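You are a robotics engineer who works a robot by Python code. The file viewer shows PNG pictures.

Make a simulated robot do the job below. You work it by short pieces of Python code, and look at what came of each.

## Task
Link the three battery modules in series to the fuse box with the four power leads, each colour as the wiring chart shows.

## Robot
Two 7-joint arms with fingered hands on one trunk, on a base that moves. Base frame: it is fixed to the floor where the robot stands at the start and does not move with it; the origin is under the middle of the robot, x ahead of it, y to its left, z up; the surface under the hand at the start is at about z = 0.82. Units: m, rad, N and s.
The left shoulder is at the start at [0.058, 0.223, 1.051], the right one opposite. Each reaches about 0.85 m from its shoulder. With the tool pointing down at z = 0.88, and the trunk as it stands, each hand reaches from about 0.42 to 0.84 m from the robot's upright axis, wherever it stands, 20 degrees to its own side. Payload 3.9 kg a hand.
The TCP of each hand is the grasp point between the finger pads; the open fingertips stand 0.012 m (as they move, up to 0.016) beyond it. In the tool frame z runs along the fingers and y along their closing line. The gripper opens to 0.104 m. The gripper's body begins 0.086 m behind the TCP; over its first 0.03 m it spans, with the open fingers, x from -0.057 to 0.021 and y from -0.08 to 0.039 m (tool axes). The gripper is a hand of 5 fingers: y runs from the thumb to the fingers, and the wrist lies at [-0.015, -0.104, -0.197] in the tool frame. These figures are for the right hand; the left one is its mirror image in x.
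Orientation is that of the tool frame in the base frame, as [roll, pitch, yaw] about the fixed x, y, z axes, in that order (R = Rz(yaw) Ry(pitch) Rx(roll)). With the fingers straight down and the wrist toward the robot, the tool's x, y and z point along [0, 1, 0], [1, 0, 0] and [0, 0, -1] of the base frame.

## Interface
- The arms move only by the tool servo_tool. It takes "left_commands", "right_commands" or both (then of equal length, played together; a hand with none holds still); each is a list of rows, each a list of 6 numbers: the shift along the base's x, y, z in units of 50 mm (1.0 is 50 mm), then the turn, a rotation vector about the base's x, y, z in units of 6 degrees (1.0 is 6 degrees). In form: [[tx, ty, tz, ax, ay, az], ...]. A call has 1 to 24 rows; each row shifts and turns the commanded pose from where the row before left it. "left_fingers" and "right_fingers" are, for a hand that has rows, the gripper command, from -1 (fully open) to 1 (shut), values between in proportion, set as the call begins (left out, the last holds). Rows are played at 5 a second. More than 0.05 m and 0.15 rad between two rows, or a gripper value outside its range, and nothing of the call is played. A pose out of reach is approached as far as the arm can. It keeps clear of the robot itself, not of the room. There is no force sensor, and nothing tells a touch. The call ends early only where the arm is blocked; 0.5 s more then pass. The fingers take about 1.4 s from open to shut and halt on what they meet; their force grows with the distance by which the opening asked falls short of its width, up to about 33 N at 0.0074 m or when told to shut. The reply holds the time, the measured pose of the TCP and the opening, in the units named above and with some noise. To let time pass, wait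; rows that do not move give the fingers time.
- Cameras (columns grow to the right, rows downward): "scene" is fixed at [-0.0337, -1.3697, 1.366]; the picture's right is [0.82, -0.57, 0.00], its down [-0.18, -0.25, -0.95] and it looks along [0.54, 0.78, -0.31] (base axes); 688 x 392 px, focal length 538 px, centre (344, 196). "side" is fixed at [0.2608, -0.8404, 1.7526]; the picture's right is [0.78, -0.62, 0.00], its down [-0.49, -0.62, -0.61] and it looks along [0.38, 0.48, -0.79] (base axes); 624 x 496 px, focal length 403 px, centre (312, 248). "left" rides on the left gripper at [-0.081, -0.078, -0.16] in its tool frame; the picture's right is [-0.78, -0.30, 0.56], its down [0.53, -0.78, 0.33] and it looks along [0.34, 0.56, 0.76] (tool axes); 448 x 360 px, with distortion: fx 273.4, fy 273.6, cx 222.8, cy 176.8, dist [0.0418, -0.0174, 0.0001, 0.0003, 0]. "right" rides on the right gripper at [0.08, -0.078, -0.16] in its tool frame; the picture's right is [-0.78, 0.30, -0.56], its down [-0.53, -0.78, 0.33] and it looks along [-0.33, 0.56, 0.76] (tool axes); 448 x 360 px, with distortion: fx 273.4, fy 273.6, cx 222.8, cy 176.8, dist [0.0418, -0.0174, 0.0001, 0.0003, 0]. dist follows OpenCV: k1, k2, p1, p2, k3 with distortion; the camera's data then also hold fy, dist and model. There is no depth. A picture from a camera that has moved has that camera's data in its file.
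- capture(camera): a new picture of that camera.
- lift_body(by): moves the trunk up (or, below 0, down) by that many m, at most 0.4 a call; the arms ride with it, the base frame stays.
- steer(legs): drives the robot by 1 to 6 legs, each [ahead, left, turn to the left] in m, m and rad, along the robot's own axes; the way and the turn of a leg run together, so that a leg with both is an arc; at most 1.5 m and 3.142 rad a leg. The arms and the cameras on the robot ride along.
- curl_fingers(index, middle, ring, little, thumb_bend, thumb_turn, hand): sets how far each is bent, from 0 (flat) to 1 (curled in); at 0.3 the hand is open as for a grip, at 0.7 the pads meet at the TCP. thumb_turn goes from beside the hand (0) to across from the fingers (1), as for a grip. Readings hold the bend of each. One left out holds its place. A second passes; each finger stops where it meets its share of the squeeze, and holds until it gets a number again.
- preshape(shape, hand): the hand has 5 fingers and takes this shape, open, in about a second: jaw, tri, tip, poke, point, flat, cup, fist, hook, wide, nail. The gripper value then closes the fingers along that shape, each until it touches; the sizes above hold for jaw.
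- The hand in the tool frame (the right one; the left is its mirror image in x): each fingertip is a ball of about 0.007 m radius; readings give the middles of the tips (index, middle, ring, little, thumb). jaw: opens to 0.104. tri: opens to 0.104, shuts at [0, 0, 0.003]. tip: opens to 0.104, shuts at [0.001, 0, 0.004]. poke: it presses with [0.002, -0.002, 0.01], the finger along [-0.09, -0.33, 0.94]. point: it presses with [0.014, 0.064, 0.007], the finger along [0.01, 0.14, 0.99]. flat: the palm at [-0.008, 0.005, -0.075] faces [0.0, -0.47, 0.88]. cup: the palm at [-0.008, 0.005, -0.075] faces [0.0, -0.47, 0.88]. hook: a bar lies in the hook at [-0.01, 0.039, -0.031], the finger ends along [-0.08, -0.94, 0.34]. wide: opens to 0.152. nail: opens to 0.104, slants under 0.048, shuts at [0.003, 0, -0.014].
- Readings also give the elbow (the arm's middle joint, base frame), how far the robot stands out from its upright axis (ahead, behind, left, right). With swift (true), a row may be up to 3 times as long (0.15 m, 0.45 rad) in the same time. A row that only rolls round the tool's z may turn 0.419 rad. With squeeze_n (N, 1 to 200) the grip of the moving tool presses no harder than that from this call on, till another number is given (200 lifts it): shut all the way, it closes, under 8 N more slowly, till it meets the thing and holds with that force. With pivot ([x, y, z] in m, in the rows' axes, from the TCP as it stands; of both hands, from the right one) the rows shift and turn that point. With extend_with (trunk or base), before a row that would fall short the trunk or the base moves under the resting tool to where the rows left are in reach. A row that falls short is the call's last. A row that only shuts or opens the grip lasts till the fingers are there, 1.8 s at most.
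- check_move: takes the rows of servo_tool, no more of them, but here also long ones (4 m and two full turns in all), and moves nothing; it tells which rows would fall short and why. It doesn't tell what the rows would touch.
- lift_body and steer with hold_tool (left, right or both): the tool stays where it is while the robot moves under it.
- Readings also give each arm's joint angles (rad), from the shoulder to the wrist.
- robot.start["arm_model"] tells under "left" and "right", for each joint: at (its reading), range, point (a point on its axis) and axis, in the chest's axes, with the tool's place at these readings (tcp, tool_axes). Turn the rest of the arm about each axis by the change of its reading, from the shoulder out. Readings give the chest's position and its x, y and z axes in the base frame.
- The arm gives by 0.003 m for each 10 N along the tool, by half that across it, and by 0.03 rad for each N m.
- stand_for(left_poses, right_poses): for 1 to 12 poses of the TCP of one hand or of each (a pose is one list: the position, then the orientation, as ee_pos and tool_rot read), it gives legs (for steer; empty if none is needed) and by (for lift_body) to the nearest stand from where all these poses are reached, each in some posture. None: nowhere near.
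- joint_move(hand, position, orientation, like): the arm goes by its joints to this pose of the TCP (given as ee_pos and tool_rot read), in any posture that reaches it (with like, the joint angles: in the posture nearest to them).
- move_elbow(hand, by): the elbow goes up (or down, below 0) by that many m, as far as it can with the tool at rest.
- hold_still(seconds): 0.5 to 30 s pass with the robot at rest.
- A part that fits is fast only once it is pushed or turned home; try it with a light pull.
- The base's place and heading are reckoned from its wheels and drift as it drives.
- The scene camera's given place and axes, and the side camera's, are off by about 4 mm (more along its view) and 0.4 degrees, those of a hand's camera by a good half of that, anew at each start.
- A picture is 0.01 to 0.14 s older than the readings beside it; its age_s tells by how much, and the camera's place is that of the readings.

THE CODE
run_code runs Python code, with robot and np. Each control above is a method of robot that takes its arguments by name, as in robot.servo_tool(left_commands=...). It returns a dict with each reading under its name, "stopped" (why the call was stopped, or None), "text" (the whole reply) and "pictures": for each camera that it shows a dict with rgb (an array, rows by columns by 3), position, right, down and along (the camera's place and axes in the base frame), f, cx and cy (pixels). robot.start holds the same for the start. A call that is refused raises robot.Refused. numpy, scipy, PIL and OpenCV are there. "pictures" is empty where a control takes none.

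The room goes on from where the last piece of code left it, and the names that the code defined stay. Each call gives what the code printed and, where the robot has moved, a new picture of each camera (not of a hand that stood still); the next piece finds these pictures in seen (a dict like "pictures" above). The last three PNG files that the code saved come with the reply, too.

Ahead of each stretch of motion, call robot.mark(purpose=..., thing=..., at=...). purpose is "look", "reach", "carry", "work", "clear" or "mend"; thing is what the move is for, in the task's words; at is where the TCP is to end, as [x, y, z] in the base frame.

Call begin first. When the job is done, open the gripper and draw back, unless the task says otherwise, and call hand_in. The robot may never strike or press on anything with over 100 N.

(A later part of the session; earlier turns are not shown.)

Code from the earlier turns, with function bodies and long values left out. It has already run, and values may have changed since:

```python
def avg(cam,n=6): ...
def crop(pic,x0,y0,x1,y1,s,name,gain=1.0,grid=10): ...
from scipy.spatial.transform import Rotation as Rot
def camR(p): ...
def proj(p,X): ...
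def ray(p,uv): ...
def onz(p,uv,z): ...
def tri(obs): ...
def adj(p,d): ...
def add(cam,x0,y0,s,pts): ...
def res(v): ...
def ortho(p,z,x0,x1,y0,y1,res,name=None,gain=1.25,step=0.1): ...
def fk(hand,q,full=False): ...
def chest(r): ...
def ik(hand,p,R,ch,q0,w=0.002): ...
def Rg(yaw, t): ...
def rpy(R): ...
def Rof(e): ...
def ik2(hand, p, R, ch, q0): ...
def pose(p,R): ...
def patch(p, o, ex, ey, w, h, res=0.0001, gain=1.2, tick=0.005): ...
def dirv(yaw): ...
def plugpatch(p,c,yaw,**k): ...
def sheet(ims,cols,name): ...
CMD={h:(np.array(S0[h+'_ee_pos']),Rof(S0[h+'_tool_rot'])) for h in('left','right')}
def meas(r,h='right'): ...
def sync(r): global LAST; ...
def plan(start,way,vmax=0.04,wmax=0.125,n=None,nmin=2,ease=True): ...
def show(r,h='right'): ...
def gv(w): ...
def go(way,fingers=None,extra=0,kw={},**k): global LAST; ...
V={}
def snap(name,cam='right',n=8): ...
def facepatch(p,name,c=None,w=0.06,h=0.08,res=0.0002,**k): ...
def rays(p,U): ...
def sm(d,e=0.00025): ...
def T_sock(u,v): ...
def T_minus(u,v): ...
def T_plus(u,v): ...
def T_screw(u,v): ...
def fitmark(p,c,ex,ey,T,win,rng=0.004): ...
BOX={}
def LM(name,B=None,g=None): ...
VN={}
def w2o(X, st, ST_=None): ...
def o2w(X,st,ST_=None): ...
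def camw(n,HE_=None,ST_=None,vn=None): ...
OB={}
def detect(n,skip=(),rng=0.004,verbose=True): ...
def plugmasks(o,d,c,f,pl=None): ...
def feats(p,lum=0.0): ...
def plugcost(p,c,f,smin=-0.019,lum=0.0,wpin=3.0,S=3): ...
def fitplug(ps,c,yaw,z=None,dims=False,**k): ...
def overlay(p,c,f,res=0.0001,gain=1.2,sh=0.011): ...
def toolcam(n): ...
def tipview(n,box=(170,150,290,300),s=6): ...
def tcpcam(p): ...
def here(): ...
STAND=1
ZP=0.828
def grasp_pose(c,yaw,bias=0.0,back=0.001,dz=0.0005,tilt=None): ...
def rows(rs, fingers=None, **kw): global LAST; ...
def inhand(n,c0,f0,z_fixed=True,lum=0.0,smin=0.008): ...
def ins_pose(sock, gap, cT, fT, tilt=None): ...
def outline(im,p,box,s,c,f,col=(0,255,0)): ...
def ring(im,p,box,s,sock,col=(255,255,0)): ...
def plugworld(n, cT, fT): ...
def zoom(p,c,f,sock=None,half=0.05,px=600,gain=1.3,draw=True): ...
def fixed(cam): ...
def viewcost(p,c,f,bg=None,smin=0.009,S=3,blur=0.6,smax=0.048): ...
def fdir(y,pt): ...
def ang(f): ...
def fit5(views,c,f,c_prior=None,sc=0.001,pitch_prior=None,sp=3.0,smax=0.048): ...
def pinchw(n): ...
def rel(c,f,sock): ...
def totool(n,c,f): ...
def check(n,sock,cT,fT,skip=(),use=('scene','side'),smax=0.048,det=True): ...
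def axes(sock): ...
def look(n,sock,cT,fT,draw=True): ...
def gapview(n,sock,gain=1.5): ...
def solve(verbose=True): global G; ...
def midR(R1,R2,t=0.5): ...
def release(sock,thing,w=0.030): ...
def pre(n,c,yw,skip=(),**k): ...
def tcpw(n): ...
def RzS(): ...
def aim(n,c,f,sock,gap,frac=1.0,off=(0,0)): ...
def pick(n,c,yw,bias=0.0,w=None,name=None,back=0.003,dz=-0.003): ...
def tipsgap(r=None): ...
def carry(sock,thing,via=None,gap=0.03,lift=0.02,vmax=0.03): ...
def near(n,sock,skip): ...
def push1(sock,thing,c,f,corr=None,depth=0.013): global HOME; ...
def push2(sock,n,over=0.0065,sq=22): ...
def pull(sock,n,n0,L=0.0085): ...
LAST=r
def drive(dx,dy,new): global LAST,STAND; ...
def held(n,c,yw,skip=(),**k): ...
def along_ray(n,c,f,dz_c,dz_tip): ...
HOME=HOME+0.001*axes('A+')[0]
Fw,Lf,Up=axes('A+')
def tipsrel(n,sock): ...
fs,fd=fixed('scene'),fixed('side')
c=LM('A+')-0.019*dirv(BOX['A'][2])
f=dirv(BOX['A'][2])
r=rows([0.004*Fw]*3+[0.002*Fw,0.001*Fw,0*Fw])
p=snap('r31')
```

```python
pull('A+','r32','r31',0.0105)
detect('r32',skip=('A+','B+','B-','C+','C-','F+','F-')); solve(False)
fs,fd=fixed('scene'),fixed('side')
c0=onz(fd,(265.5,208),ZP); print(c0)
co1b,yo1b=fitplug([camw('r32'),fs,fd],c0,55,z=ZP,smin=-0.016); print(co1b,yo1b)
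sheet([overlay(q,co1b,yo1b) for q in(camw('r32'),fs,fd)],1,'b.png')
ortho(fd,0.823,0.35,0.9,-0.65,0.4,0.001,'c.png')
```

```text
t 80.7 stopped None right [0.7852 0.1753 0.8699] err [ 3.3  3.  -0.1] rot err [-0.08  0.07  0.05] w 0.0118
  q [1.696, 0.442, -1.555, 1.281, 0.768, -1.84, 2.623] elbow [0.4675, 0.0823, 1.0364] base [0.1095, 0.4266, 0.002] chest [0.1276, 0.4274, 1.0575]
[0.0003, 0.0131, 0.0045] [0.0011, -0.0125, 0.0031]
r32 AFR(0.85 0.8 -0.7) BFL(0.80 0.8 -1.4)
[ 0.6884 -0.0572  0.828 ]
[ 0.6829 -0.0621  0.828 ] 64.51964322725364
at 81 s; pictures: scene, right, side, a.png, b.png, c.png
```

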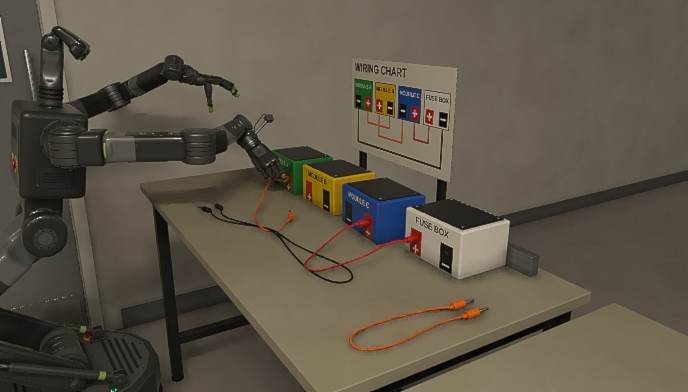

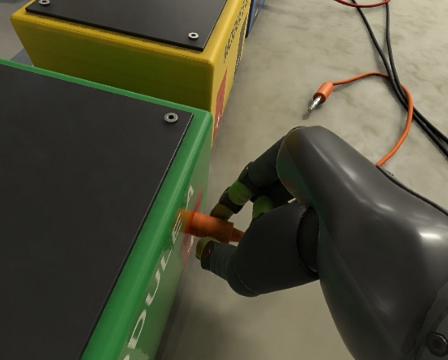

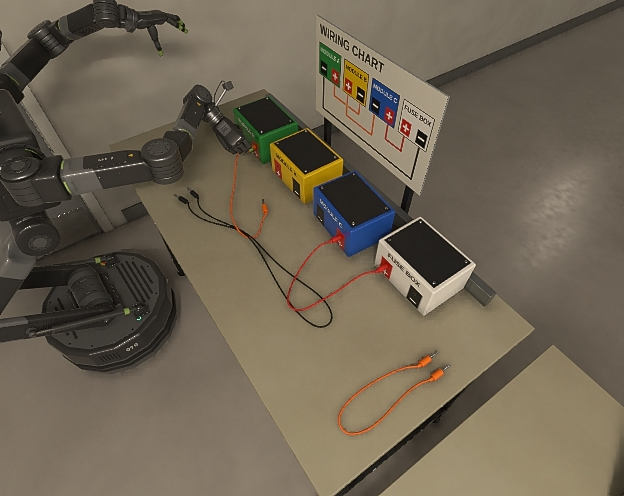

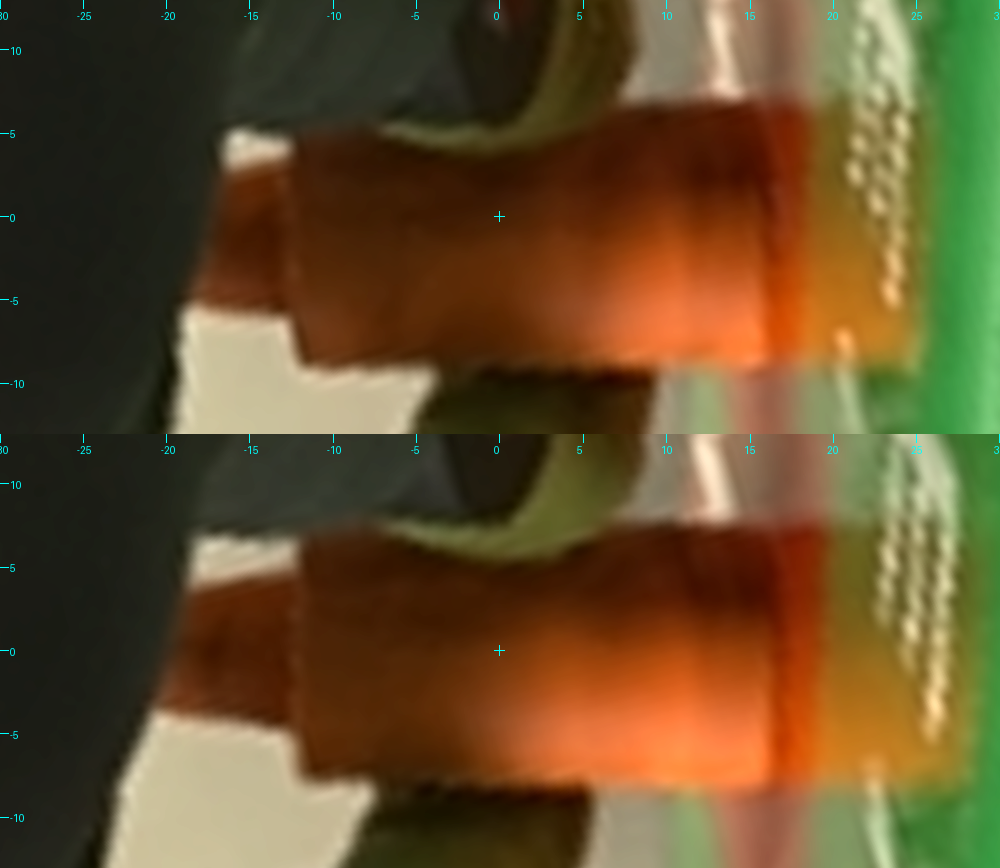

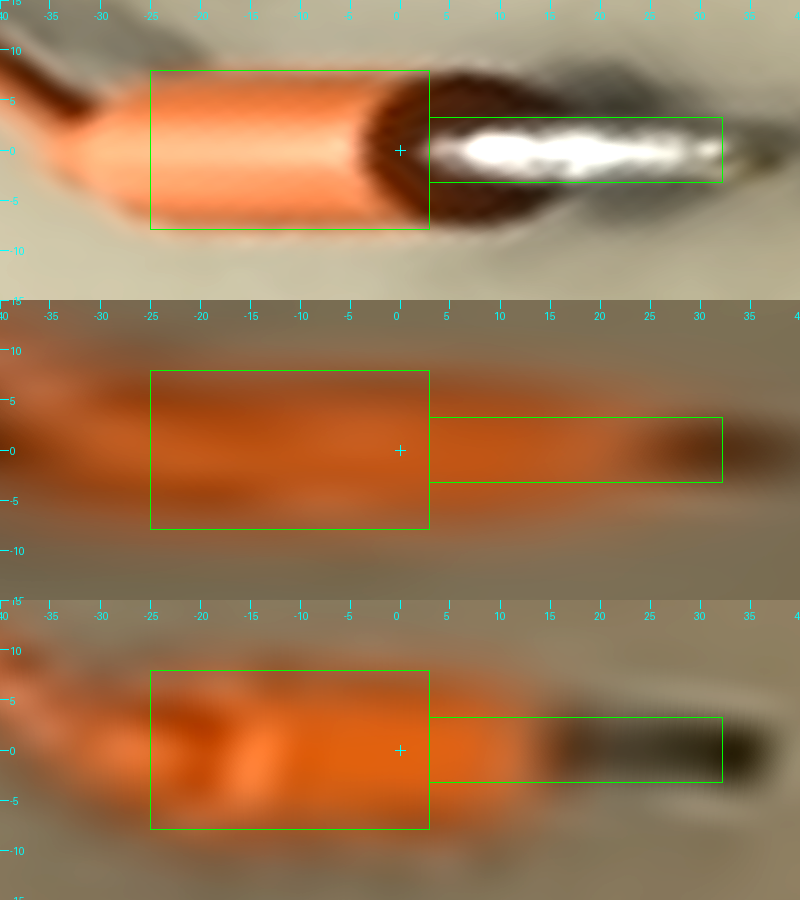

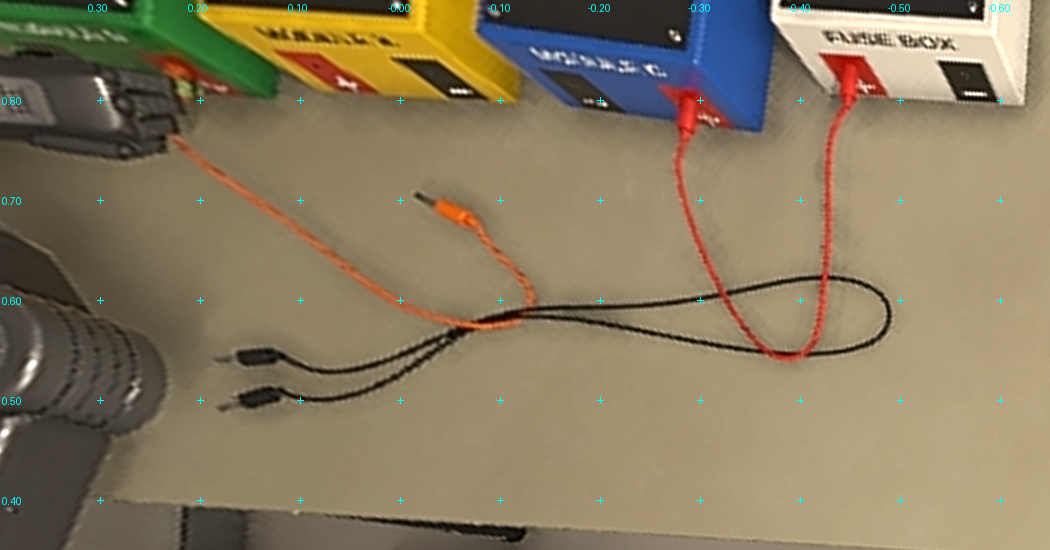

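```python
ROLL=4.0
def Rg(yaw,t):
    y,t=np.radians([yaw,t]); f=np.array([np.cos(y),np.sin(y),0]); up=np.array([0,0,1.])
    z=f*np.sin(t)-up*np.cos(t); x=f*np.cos(t)+up*np.sin(t)
    return Rot.from_rotvec(f*np.radians(ROLL)).as_matrix()@np.array([x,np.cross(z,x),z]).T
release('A+','orange plug in module A +',w=0.028)
gp,gR=grasp_pose(co1b,yo1b,back=0.003,dz=0)
robot.mark(purpose='reach',thing='left orange lead, second plug',at=list(map(float,gp)))
p0,R0=CMD['right']
r=go([(p0+[-0.035,-0.025,0.035],midR(R0,gR,0.2)),(gp+[0.0,0.02,0.07],midR(R0,gR,0.9)),(gp+[-0.001,-0.002,0.028],gR)],vmax=0.035)
def pre(n,c,yw,skip=(),smin=0.002):
    p=snap(n); p['stand']=STAND; VN[n]=np.zeros(6); detect(n,skip=skip)
    if OB[n]: solve(False)
    c2,f2=np.r_[c[:2],ZP],dirv(yw)
    for k in range(2):
        c2,f2=fit5([(camw(n),None,smin)],c2,f2,sc=0.003,pitch_prior=0,sp=0.05)
        p=camw(n); d=c2-p['position']; c2=p['position']+d*(ZP-p['position'][2])/d[2]; f2=dirv(ang(f2)[0])
    print('plug',c2,ang(f2)[0],'shift',(c2-c)*1e3)
    sheet([overlay(camw(n),c2,f2,gain=1.5)],1,'a.png'); return c2,ang(f2)[0]
DONE=('C+','F+','A+')
co1b,yo1b=pre('r33',co1b,yo1b,skip=DONE)
```

```text
t 82.7 stopped None right [0.7705 0.1764 0.8924] err [0.5 3.1 0.4] rot err [-0.04  0.   -0.1 ] w 0.0289
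  q [1.744, 0.468, -1.559, 1.349, 0.806, -1.89, 2.635] elbow [0.4667, 0.074, 1.0554] base [0.1093, 0.4266, 0.002] chest [0.127, 0.4271, 1.0565]
t 85.8 stopped None right [ 0.6811 -0.0649  0.8595] err [2.1 0.6 0.2] rot err [-0.14 -0.02 -0.32] w 0.0289
  q [1.649, 1.393, -1.527, 1.419, 1.735, -0.766, 0.604] elbow [0.2408, -0.115, 1.0422] base [0.1093, 0.4266, 0.002] chest [0.1273, 0.425, 1.0554]
r33 B+(0.96 1.2 -0.6) B+s(0.94 1.5 -0.6) B-(0.82 1.3 -0.3) B-s(0.95 1.5 -0.3) C-(0.89 1.3 -0.1) C-s(0.98 1.2 -0.1)
plug [ 0.6846 -0.059   0.828 ] 65.61064948666485 shift [1.732  3.0475 0.    ]
at 86 s; pictures: scene, right, side, a.png
```

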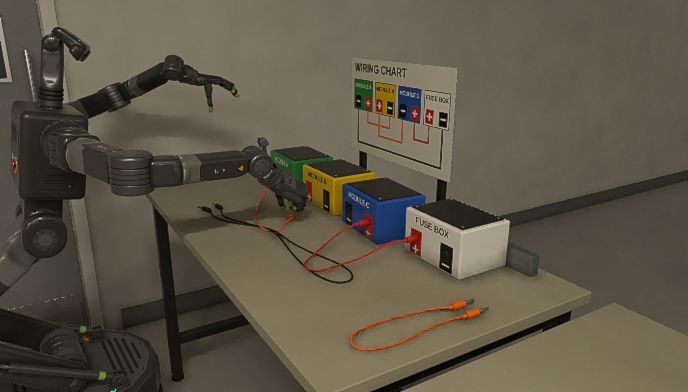

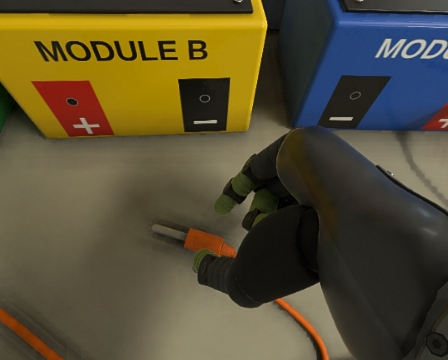

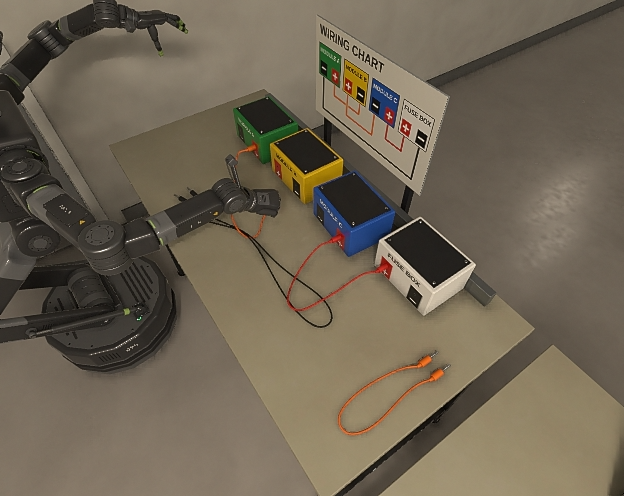

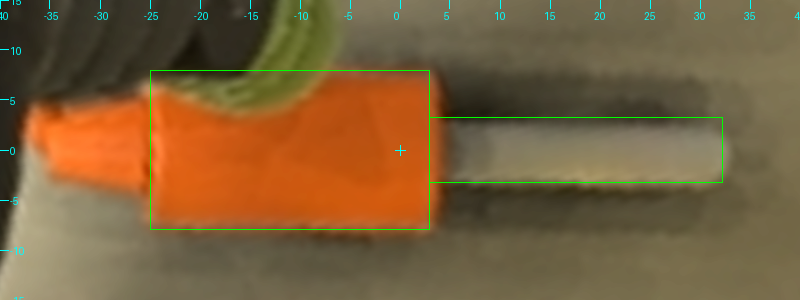

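```python
def pick(n,c,yw,bias=0.0,w=None,name=None,back=0.0045,dz=-0.0035,sq=15):
    gp,gR=grasp_pose(c,yw,bias=bias,back=back,dz=dz)
    err=w2o(tcpw(n)[0],STAND)-CMD['right'][0]; err[2]=0; gp=gp-err*0.8
    r=go([(gp+[0,0,0.012],gR),(gp,gR)],vmax=0.012,fingers=None if w is None else gv(w))
    print(r['right_fingertips'][0],r['right_fingertips'][4])
    r=rows([[0,0,0]]*6,fingers=1.0,squeeze_n=sq); print(r['right_fingertips'])
    p=snap(name); p['stand']=STAND; VN[name]=VN[n]*0
    return p
pick('r33',co1b,65.0,name='r34')
cT,fT=held('r34',co1b,65.0,skip=DONE)
tw,M=tcpw('r34'); print([tw+M@LAST['right_fingertips'][i] for i in(0,4)])
```

```text
t 87.4 stopped None right [ 0.6841 -0.0616  0.8328] err [4.2 1.1 5. ] rot err [-0.03 -0.57 -0.5 ] w 0.029
  q [1.581, 1.379, -1.536, 1.401, 1.768, -0.684, 0.564] elbow [0.2479, -0.1141, 1.0378] base [0.1093, 0.4266, 0.002] chest [0.1251, 0.4253, 1.0544]
[0.0019, 0.0199, 0.0034] [0.0, -0.0214, 0.0036]
t 89.6 stopped None right [ 0.6844 -0.0616  0.8326] err [4.5 1.1 4.8] rot err [-0.03 -0.57 -0.5 ] w 0.0115
  q [1.581, 1.379, -1.536, 1.401, 1.768, -0.686, 0.564] elbow [0.2468, -0.1169, 1.0376] base [0.1093, 0.4266, 0.002] chest [0.1254, 0.4253, 1.0543]
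[[0.0016, 0.0114, 0.0038], [-0.0076, -0.0035, -0.0576], [-0.0248, -0.0063, -0.0648], [-0.037, -0.0068, -0.0696], [-0.0004, -0.0132, 0.0022]]
r34 B+(0.96 0.3 -0.8) B+s(0.94 0.6 -1.0) B-(0.85 1.0 -0.5) B-s(0.99 1.2 -0.8) C-(0.87 1.8 -0.1) C-s(0.98 1.7 -0.3)
held [ 0.6859 -0.0606  0.828 ] (np.float64(63.57606055331122), np.float64(0.0)) [ 0.0024 -0.0001  0.0068] [0.8469 0.0159 0.5315] tcp [ 0.6838 -0.0658  0.8325] tips 0.024732973941683598
[array([ 0.6954, -0.0676,  0.8294]), array([ 0.6721, -0.0593,  0.8313])]
at 90 s; pictures: scene, right, side, a.png
```

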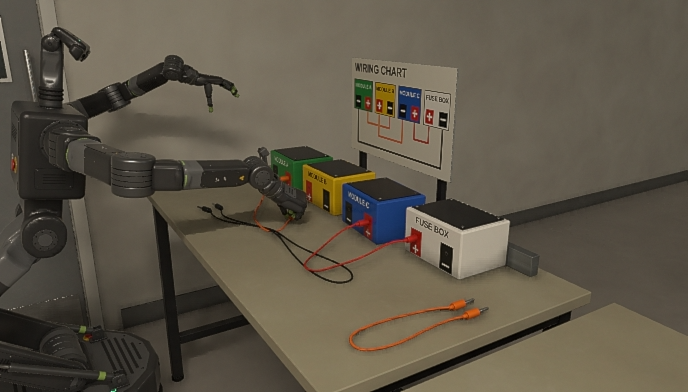

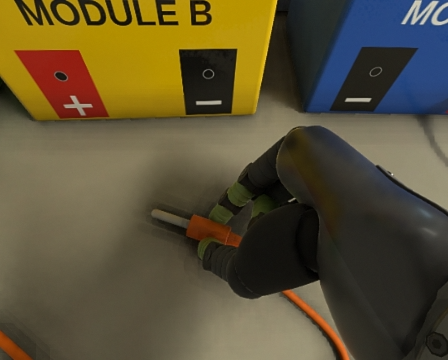

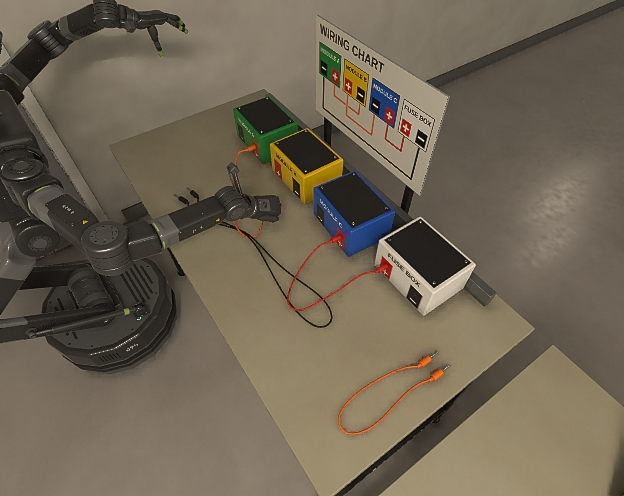

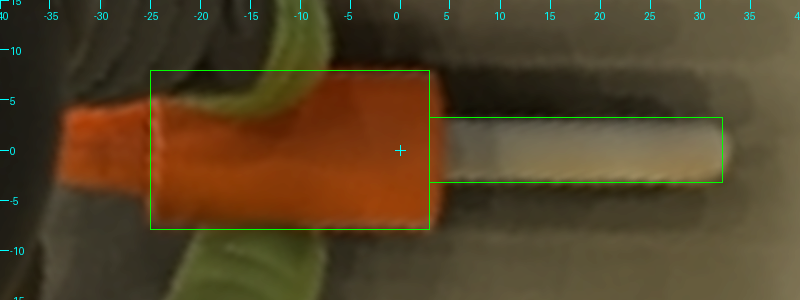

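```python
ROLL=0.0
def carry(sock,thing,via=None,gap=0.03,lift=0.02,vmax=0.03,sq=15):
    pp,pR=ins_pose(sock,gap,cT,fT)
    robot.mark(purpose='carry',thing=thing,at=list(map(float,pp+(gap+0.028)*axes(sock)[0])))
    r=rows([[0,0,0.005],[0,0,0.006],[0,0,0.008],[0,0,0.010]]); print('tips',tipsgap())
    if tipsgap()<0.021: print('LOST'); return None
    p0,R0=CMD['right']
    way=(via(p0,R0,pp,pR) if via else [((p0+pp)/2+[0,0,lift],midR(R0,pR))])+[(pp,pR)]
    r=go(way,vmax=vmax,fingers=1.0,kw=dict(squeeze_n=sq)); print(r['right_fingertips'],tipsgap()); return r
if carry('B-','left orange lead, second plug to module B -',lift=0.008):
    c,f=check('r35','B-',cT,fT,skip=DONE)
```

```text
t 90.9 stopped None right [ 0.6809 -0.0609  0.8562] err [ 1.   1.8 -0.6] rot err [ 0.03  0.06 -0.54] w 0.0136
  q [1.621, 1.388, -1.503, 1.415, 1.74, -0.764, 0.595] elbow [0.2426, -0.1126, 1.0405] base [0.1093, 0.4266, 0.002] chest [0.1275, 0.4251, 1.0564]
tips 0.025611325619733158
t 94.3 stopped None right [ 0.7203 -0.0626  0.8746] err [1.5 2.9 1.4] rot err [ 0.09  0.19 -0.03] w 0.0123
  q [1.672, 1.1, -1.529, 1.593, 0.716, -1.506, 2.337] elbow [0.3302, -0.0794, 1.0426] base [0.1093, 0.4266, 0.002] chest [0.1264, 0.4263, 1.0574]
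[[0.0013, 0.0115, 0.0039], [-0.0076, -0.0027, -0.0588], [-0.0254, -0.0032, -0.0661], [-0.0374, -0.0053, -0.072], [0.0003, -0.0124, 0.0017]] 0.024021865040000534
r35 B-(0.86 0.7 -0.1) B-s(0.97 0.5 0.0) C-(0.73 0.9 -0.4) C-s(0.96 0.6 -0.3) BFR(0.90 0.3 -0.7) CFL(0.80 0.1 -1.0)
carried over: tip: ahead -29.0 left 2.2 up -0.3 mm; yaw -0.0 pitch -0.4
fit: tip: ahead -29.6 left 3.6 up 1.6 mm; yaw 0.7 pitch 2.4
at 97 s; pictures: scene, right, side, a.png
```

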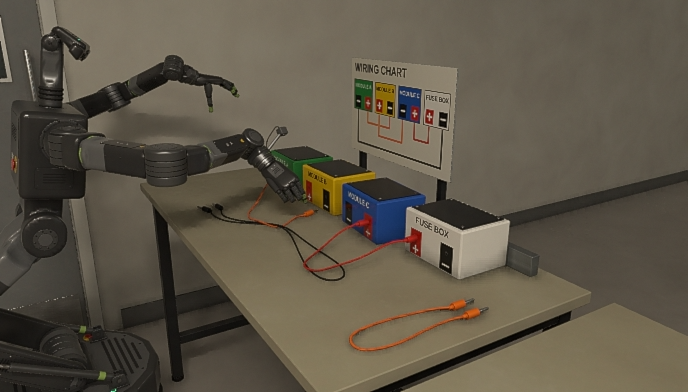

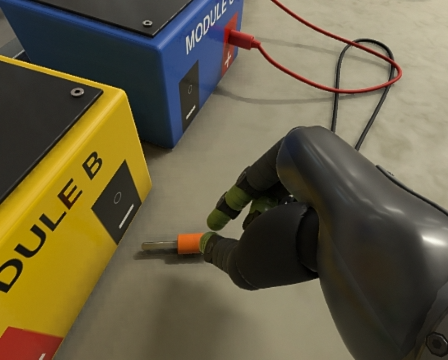

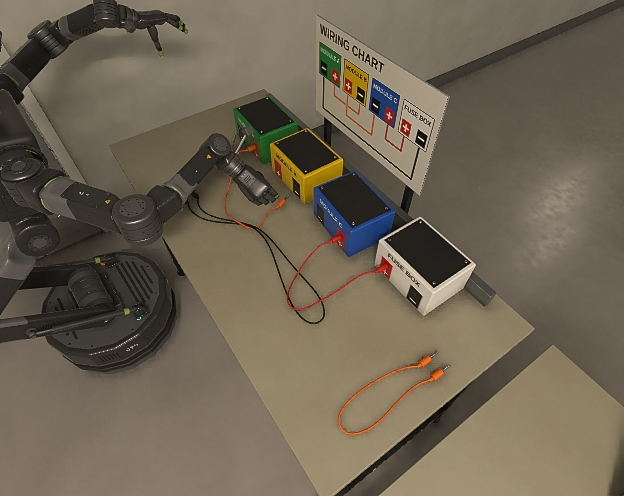

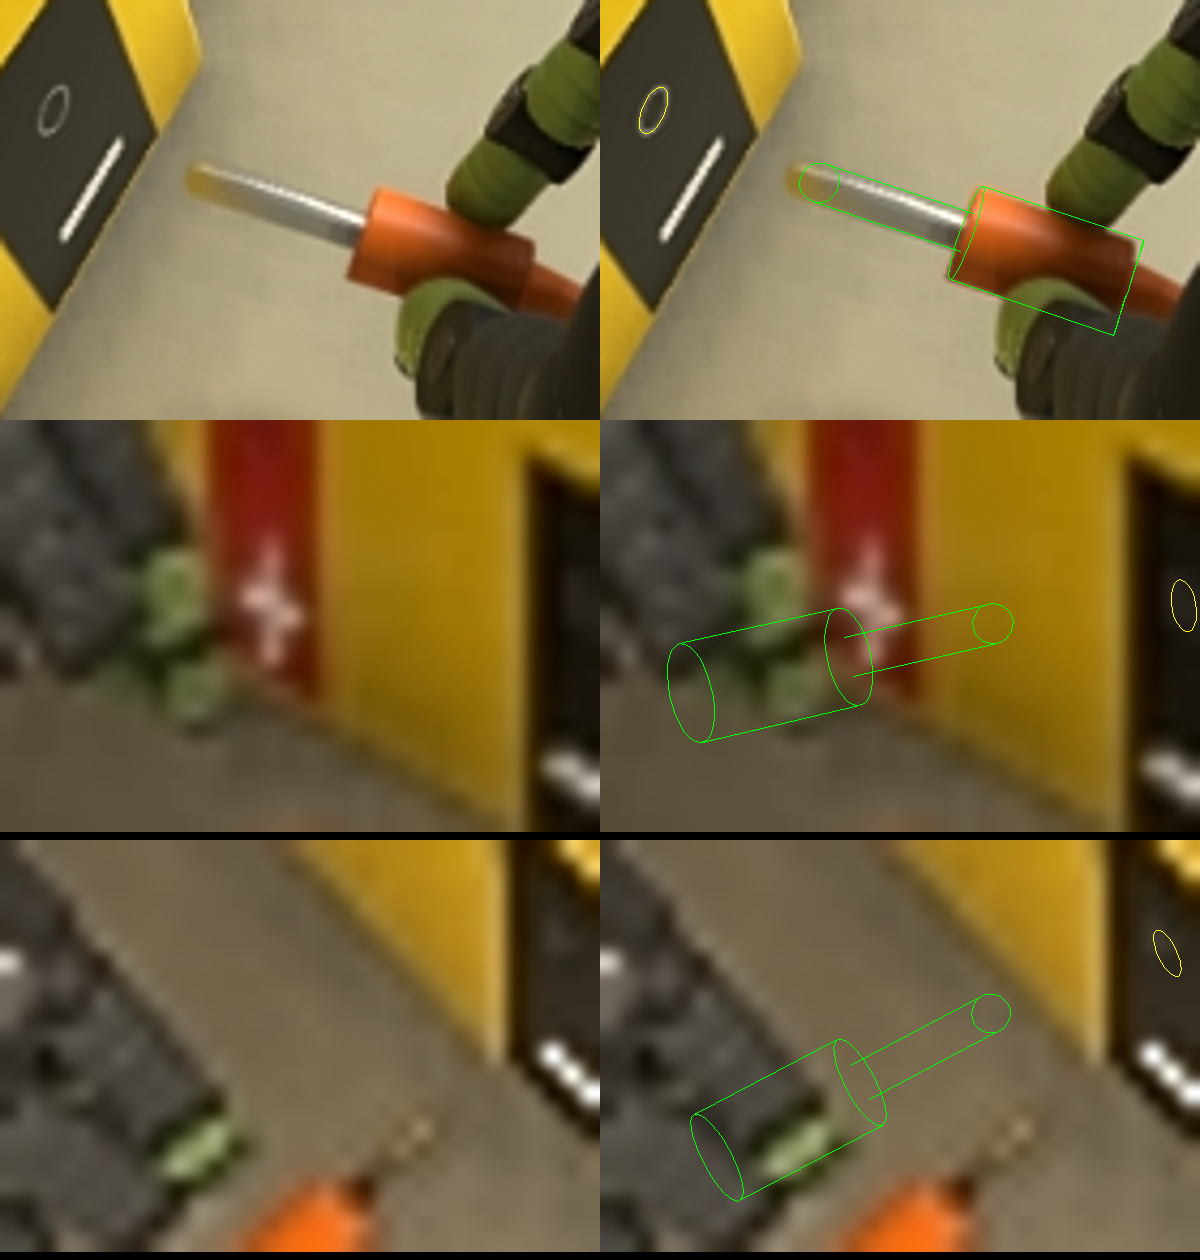

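```python
print(LAST['t'])
p=snap('r36'); p['stand']=STAND; VN['r36']=np.zeros(6); detect('r36',skip=DONE); solve(False)
fs,fd=fixed('scene'),fixed('side')
c0=onz(camw('r36'),(193,243),ZP); c1=onz(camw('r36'),(143,246),ZP); y0=ang((c1-c0)/np.linalg.norm(c1-c0))[0]; print(c0,y0)
co1b,yo1b=pre('r36',c0,y0,skip=DONE,smin=0.008)
print(fitplug([fs,fd],co1b,yo1b,smin=-0.016))
crop(fs,270,160,350,240,10,'b.png',1.6)
crop(V['r36'],120,170,280,290,6,'c.png',1.5)
```

```text
94.3
r36 B-(0.85 0.5 -0.0) B-s(0.97 0.4 0.1) C-(0.75 0.7 -0.3) C-s(0.95 0.4 -0.1) BFR(0.90 0.3 -0.6) CFL(0.76 0.1 -0.9)
[ 0.7412 -0.0702  0.828 ] 19.250919665734102
r36 B-(0.85 0.4 0.0) B-s(0.97 0.3 0.2) C-(0.74 0.6 -0.2) C-s(0.95 0.2 0.0) BFR(0.90 0.3 -0.6) CFL(0.76 0.2 -0.8)
plug [ 0.7391 -0.0703  0.828 ] 17.69154263265453 shift [-2.113  -0.1349  0.    ]
(array([ 0.7418, -0.0687,  0.8265]), np.float64(19.021704947069708))
at 97 s; pictures: a.png, b.png, c.png
```

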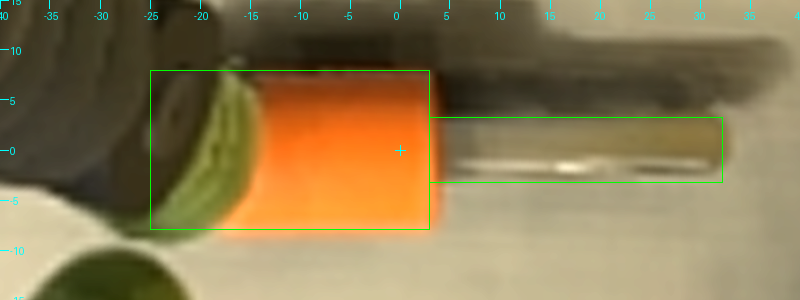

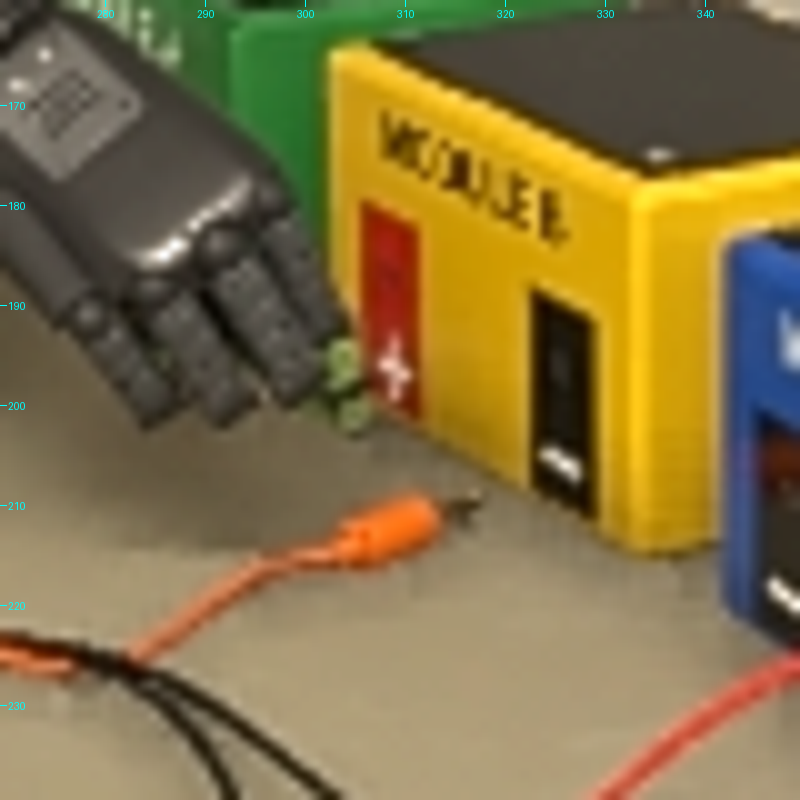

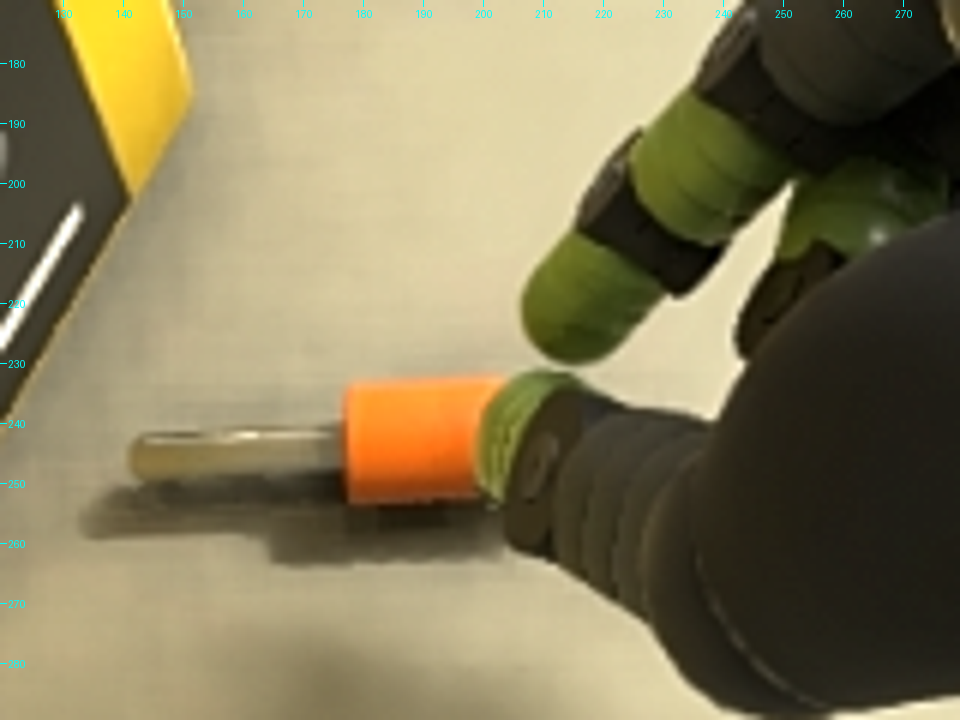

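```python
tw,M=tcpw('r36')
for nm,uv,x in(('little',(284.8,202.4),-0.042),('little',(284.8,202.4),-0.046),('ring',(292.3,202.1),-0.028),('ring',(292.3,202.1),-0.032),('middle',(298.8,200.3),-0.011),('middle',(298.8,200.3),-0.015),('index',(304.8,202.8),-0.003)):
    o=M.T@(fs['position']-tw); d=M.T@ray(fs,uv); P=o+d*(x-o[0])/d[0]; print(nm,(P*1e3).round(1),'height over TCP',((M@P)[2]*1e3).round(1))
for n in('r3','r4','r13','r16','r25','r34'):
    t,Mn=tcpw(n); print(n,t[2].round(4),tcpcam(V[n])[0][2].round(4),[ (t+Mn@V[n]['read']['right_fingertips'][i])[2].round(4) for i in(0,4)])
```

```text
little [-42.  -32.9 -12.8] height over TCP -11.2
little [-46.  -13.9 -23.5] height over TCP -4.2
ring [-28.  -10.  -10.2] height over TCP -6.0
ring [-32.    7.9 -20.5] height over TCP 0.6
middle [-11.   -0.8  -5.8] height over TCP -0.8
middle [-15.   15.9 -15.6] height over TCP 5.4
index [-3.  10.5  7.2] height over TCP -7.7
r3 0.8318 0.8324 [np.float64(0.8284), np.float64(0.8301)]
r4 0.8312 0.8319 [np.float64(0.8281), np.float64(0.8298)]
r13 0.8329 0.8329 [np.float64(0.8289), np.float64(0.8308)]
r16 0.8313 0.8313 [np.float64(0.8274), np.float64(0.8296)]
r25 0.8315 0.8327 [np.float64(0.828), np.float64(0.8303)]
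r34 0.8325 0.8328 [np.float64(0.8294), np.float64(0.8312)]
at 97 s; pictures: none, as the robot has not moved
```

```python
TILT=23
co1b=np.array([0.7400,-0.0700,ZP]); yo1b=18.3
gp,gR=grasp_pose(co1b,yo1b,back=0.004,dz=0)
robot.mark(purpose='mend',thing='left orange lead, second plug',at=list(map(float,gp)))
err=w2o(tcpw('r36')[0],STAND)-CMD['right'][0]; err[2]=0; print(err); gp=gp-0.8*err
r=go([(gp+[0,0,0.03],gR),(gp+[0,0,0.012],gR),(gp+[0,0,-0.004],gR)],vmax=0.012,fingers=gv(0.028))
print(r['right_fingertips'][0],r['right_fingertips'][4])
p=snap('r37'); p['stand']=STAND; VN['r37']=np.zeros(6)
cT,fT=held('r37',co1b,yo1b,skip=DONE)
tw,M=tcpw('r37'); print([tw+M@LAST['right_fingertips'][i] for i in(0,4)])
```

```text
[0.0011 0.002  0.    ]
t 99.4 stopped None right [ 0.7313 -0.0663  0.8329] err [-0.9  4.3  5.2] rot err [ 0.06 -0.08 -0.01] w 0.0289
  q [1.655, 1.127, -1.576, 1.48, 0.826, -1.208, 1.911] elbow [0.3222, -0.0854, 1.0366] base [0.1093, 0.4266, 0.002] chest [0.1249, 0.4257, 1.0551]
[0.0004, 0.0209, 0.0041] [-0.0003, -0.022, 0.0034]
r37 B-(0.86 -0.3 -0.8) B-s(0.98 -0.4 -0.5) C-(0.65 0.1 -1.0) C-s(0.96 -0.5 -0.8)
held [ 0.7391 -0.0701  0.828 ] (np.float64(17.963582005123648), np.float64(0.0)) [0.0037 0.0003 0.006 ] [0.9203 0.0041 0.3912] tcp [ 0.7336 -0.0716  0.8321] tips 0.04291142039131307
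[array([ 0.742 , -0.0909,  0.8285]), array([ 0.7277, -0.0504,  0.8288])]
at 99 s; pictures: scene, right, side, a.png
```

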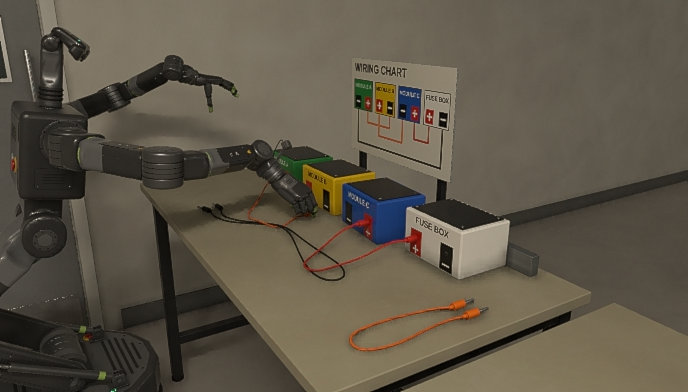

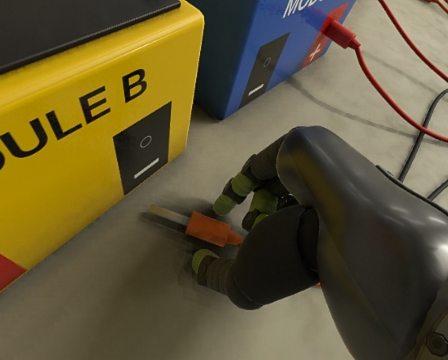

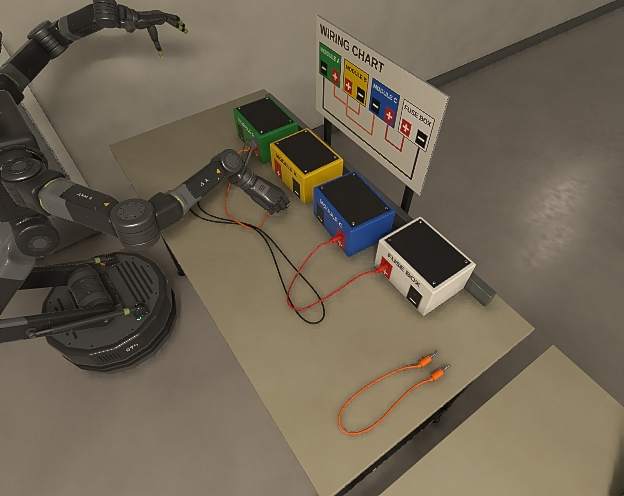

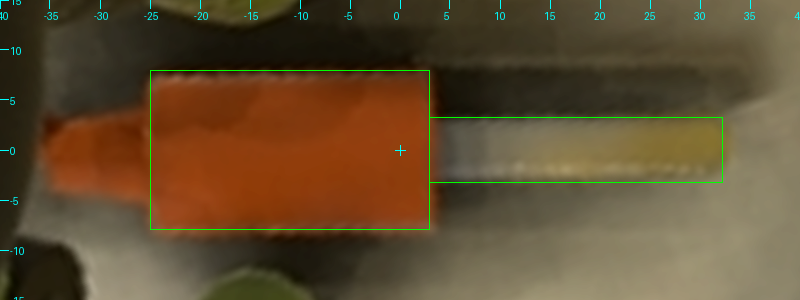

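```python
r=rows([[0,0,0]]*6,fingers=1.0,squeeze_n=10); print(r['right_fingertips'])
p=snap('r38'); p['stand']=STAND; VN['r38']=np.zeros(6)
cT,fT=held('r38',co1b,yo1b,skip=DONE)
tw,M=tcpw('r38'); print([tw+M@LAST['right_fingertips'][i] for i in(0,4)])
sheet([crop(V[n],170,185,270,275,5,None,1.8,0) for n in('r4','r16','r25','r34','r38','r13')],3,'b.png')
```

```text
t 101.2 stopped None right [ 0.7331 -0.0661  0.8322] err [0.9 4.5 4.5] rot err [ 0.39 -0.08  0.07] w 0.0095
  q [1.655, 1.126, -1.574, 1.48, 0.831, -1.208, 1.909] elbow [0.3218, -0.0823, 1.034] base [0.1093, 0.4266, 0.002] chest [0.125, 0.426, 1.055]
[[0.001, 0.0084, 0.0047], [-0.0088, -0.0045, -0.0525], [-0.0253, -0.0072, -0.0607], [-0.0367, -0.0077, -0.0673], [0.0015, -0.0161, 0.0033]]
r38 B-(0.83 1.1 0.4) B-s(0.98 1.0 0.6) C-(0.66 1.6 0.7) C-s(0.96 0.8 0.9)
held [ 0.7375 -0.0662  0.828 ] (np.float64(18.3698132406923), np.float64(0.0)) [ 0.0025 -0.0023  0.0056] [ 0.9202 -0.001   0.3916] tcp [ 0.734  -0.0697  0.8322] tips 0.024545060602899314
[array([ 0.7393, -0.0768,  0.8282]), array([ 0.7315, -0.0536,  0.8298])]
at 101 s; pictures: scene, right, side, a.png, b.png
```

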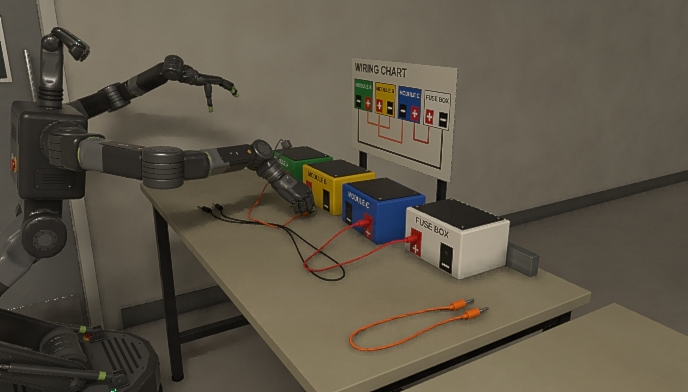

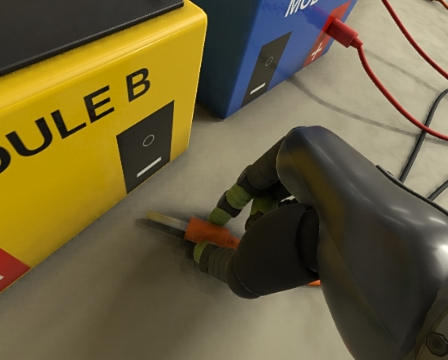

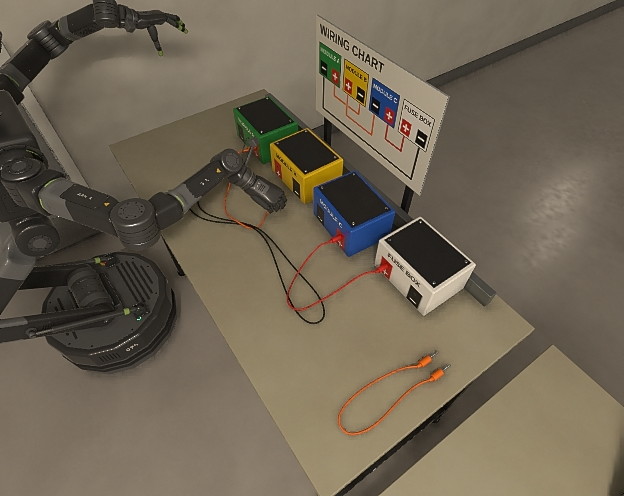

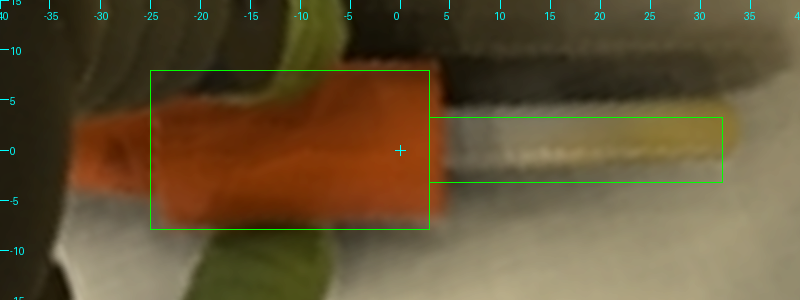

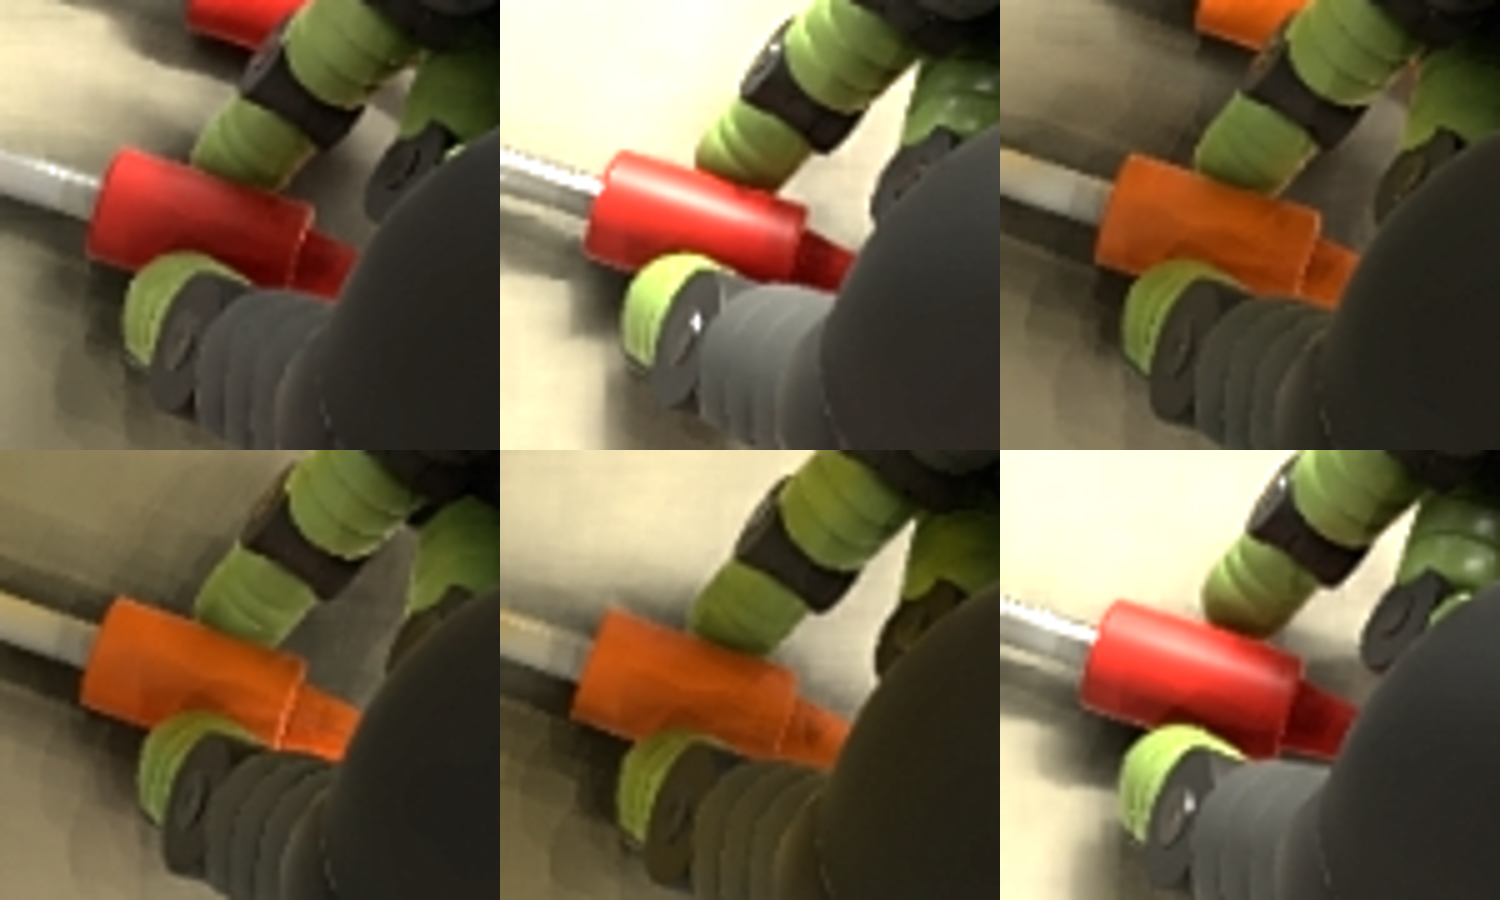

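```python
def carry(sock,thing,via=None,gap=0.03,lift=0.02,vmax=0.03):
    pp,pR=ins_pose(sock,gap,cT,fT)
    robot.mark(purpose='carry',thing=thing,at=list(map(float,pp+(gap+0.028)*axes(sock)[0])))
    r=rows([[0,0,0.006],[0,0,0.007],[0,0,0.008],[0,0,0.010]]); print('tips',tipsgap())
    if tipsgap()<0.021: print('LOST'); return None
    p0,R0=CMD['right']; pp=pp-[0.0005,0.002,0]
    way=(via(p0,R0,pp,pR) if via else ([((p0+pp)/2+[0,0,lift],midR(R0,pR))] if lift else []))+[(pp,pR)]
    r=go(way,vmax=vmax); print(r['right_fingertips'],tipsgap()); return r
cT[1]=-0.001
if carry('B-','left orange lead, second plug to module B -',lift=0,gap=0.022):
    c,f=check('r39','B-',cT,fT,skip=DONE)
```

```text
t 102.5 stopped None right [ 0.7347 -0.0666  0.8595] err [2.5 4.  0.8] rot err [-0.06  0.07 -0.21] w 0.0093
  q [1.723, 1.126, -1.587, 1.487, 0.862, -1.257, 1.876] elbow [0.3234, -0.0849, 1.0486] base [0.1093, 0.4266, 0.002] chest [0.127, 0.4265, 1.0558]
tips 0.026158363863208262
t 103.7 stopped None right [ 0.7284 -0.0664  0.8741] err [1.2 2.6 0.9] rot err [ 0.1   0.3  -0.32] w 0.0093
  q [1.735, 0.998, -1.557, 1.417, 0.824, -1.583, 2.185] elbow [0.3575, -0.061, 1.0472] base [0.1093, 0.4266, 0.002] chest [0.1274, 0.4267, 1.0557]
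[[0.0005, 0.0107, 0.004], [-0.0089, -0.0019, -0.0562], [-0.0256, -0.0053, -0.0634], [-0.0372, -0.0056, -0.0689], [-0.0001, -0.015, 0.0028]] 0.0257349956285211
r39 B-(0.88 -0.7 -1.2) B-s(0.94 -0.9 -0.6) C-(0.67 0.8 -1.9) C-s(0.94 0.1 -1.5) BFR(0.90 -0.1 1.2) CFL(0.81 -0.4 1.1)
carried over: tip: ahead -21.8 left 0.8 up 0.0 mm; yaw -0.2 pitch -0.4
fit: tip: ahead -21.0 left 4.0 up 3.1 mm; yaw 2.6 pitch 2.5
at 113 s; pictures: scene, right, side, a.png
```

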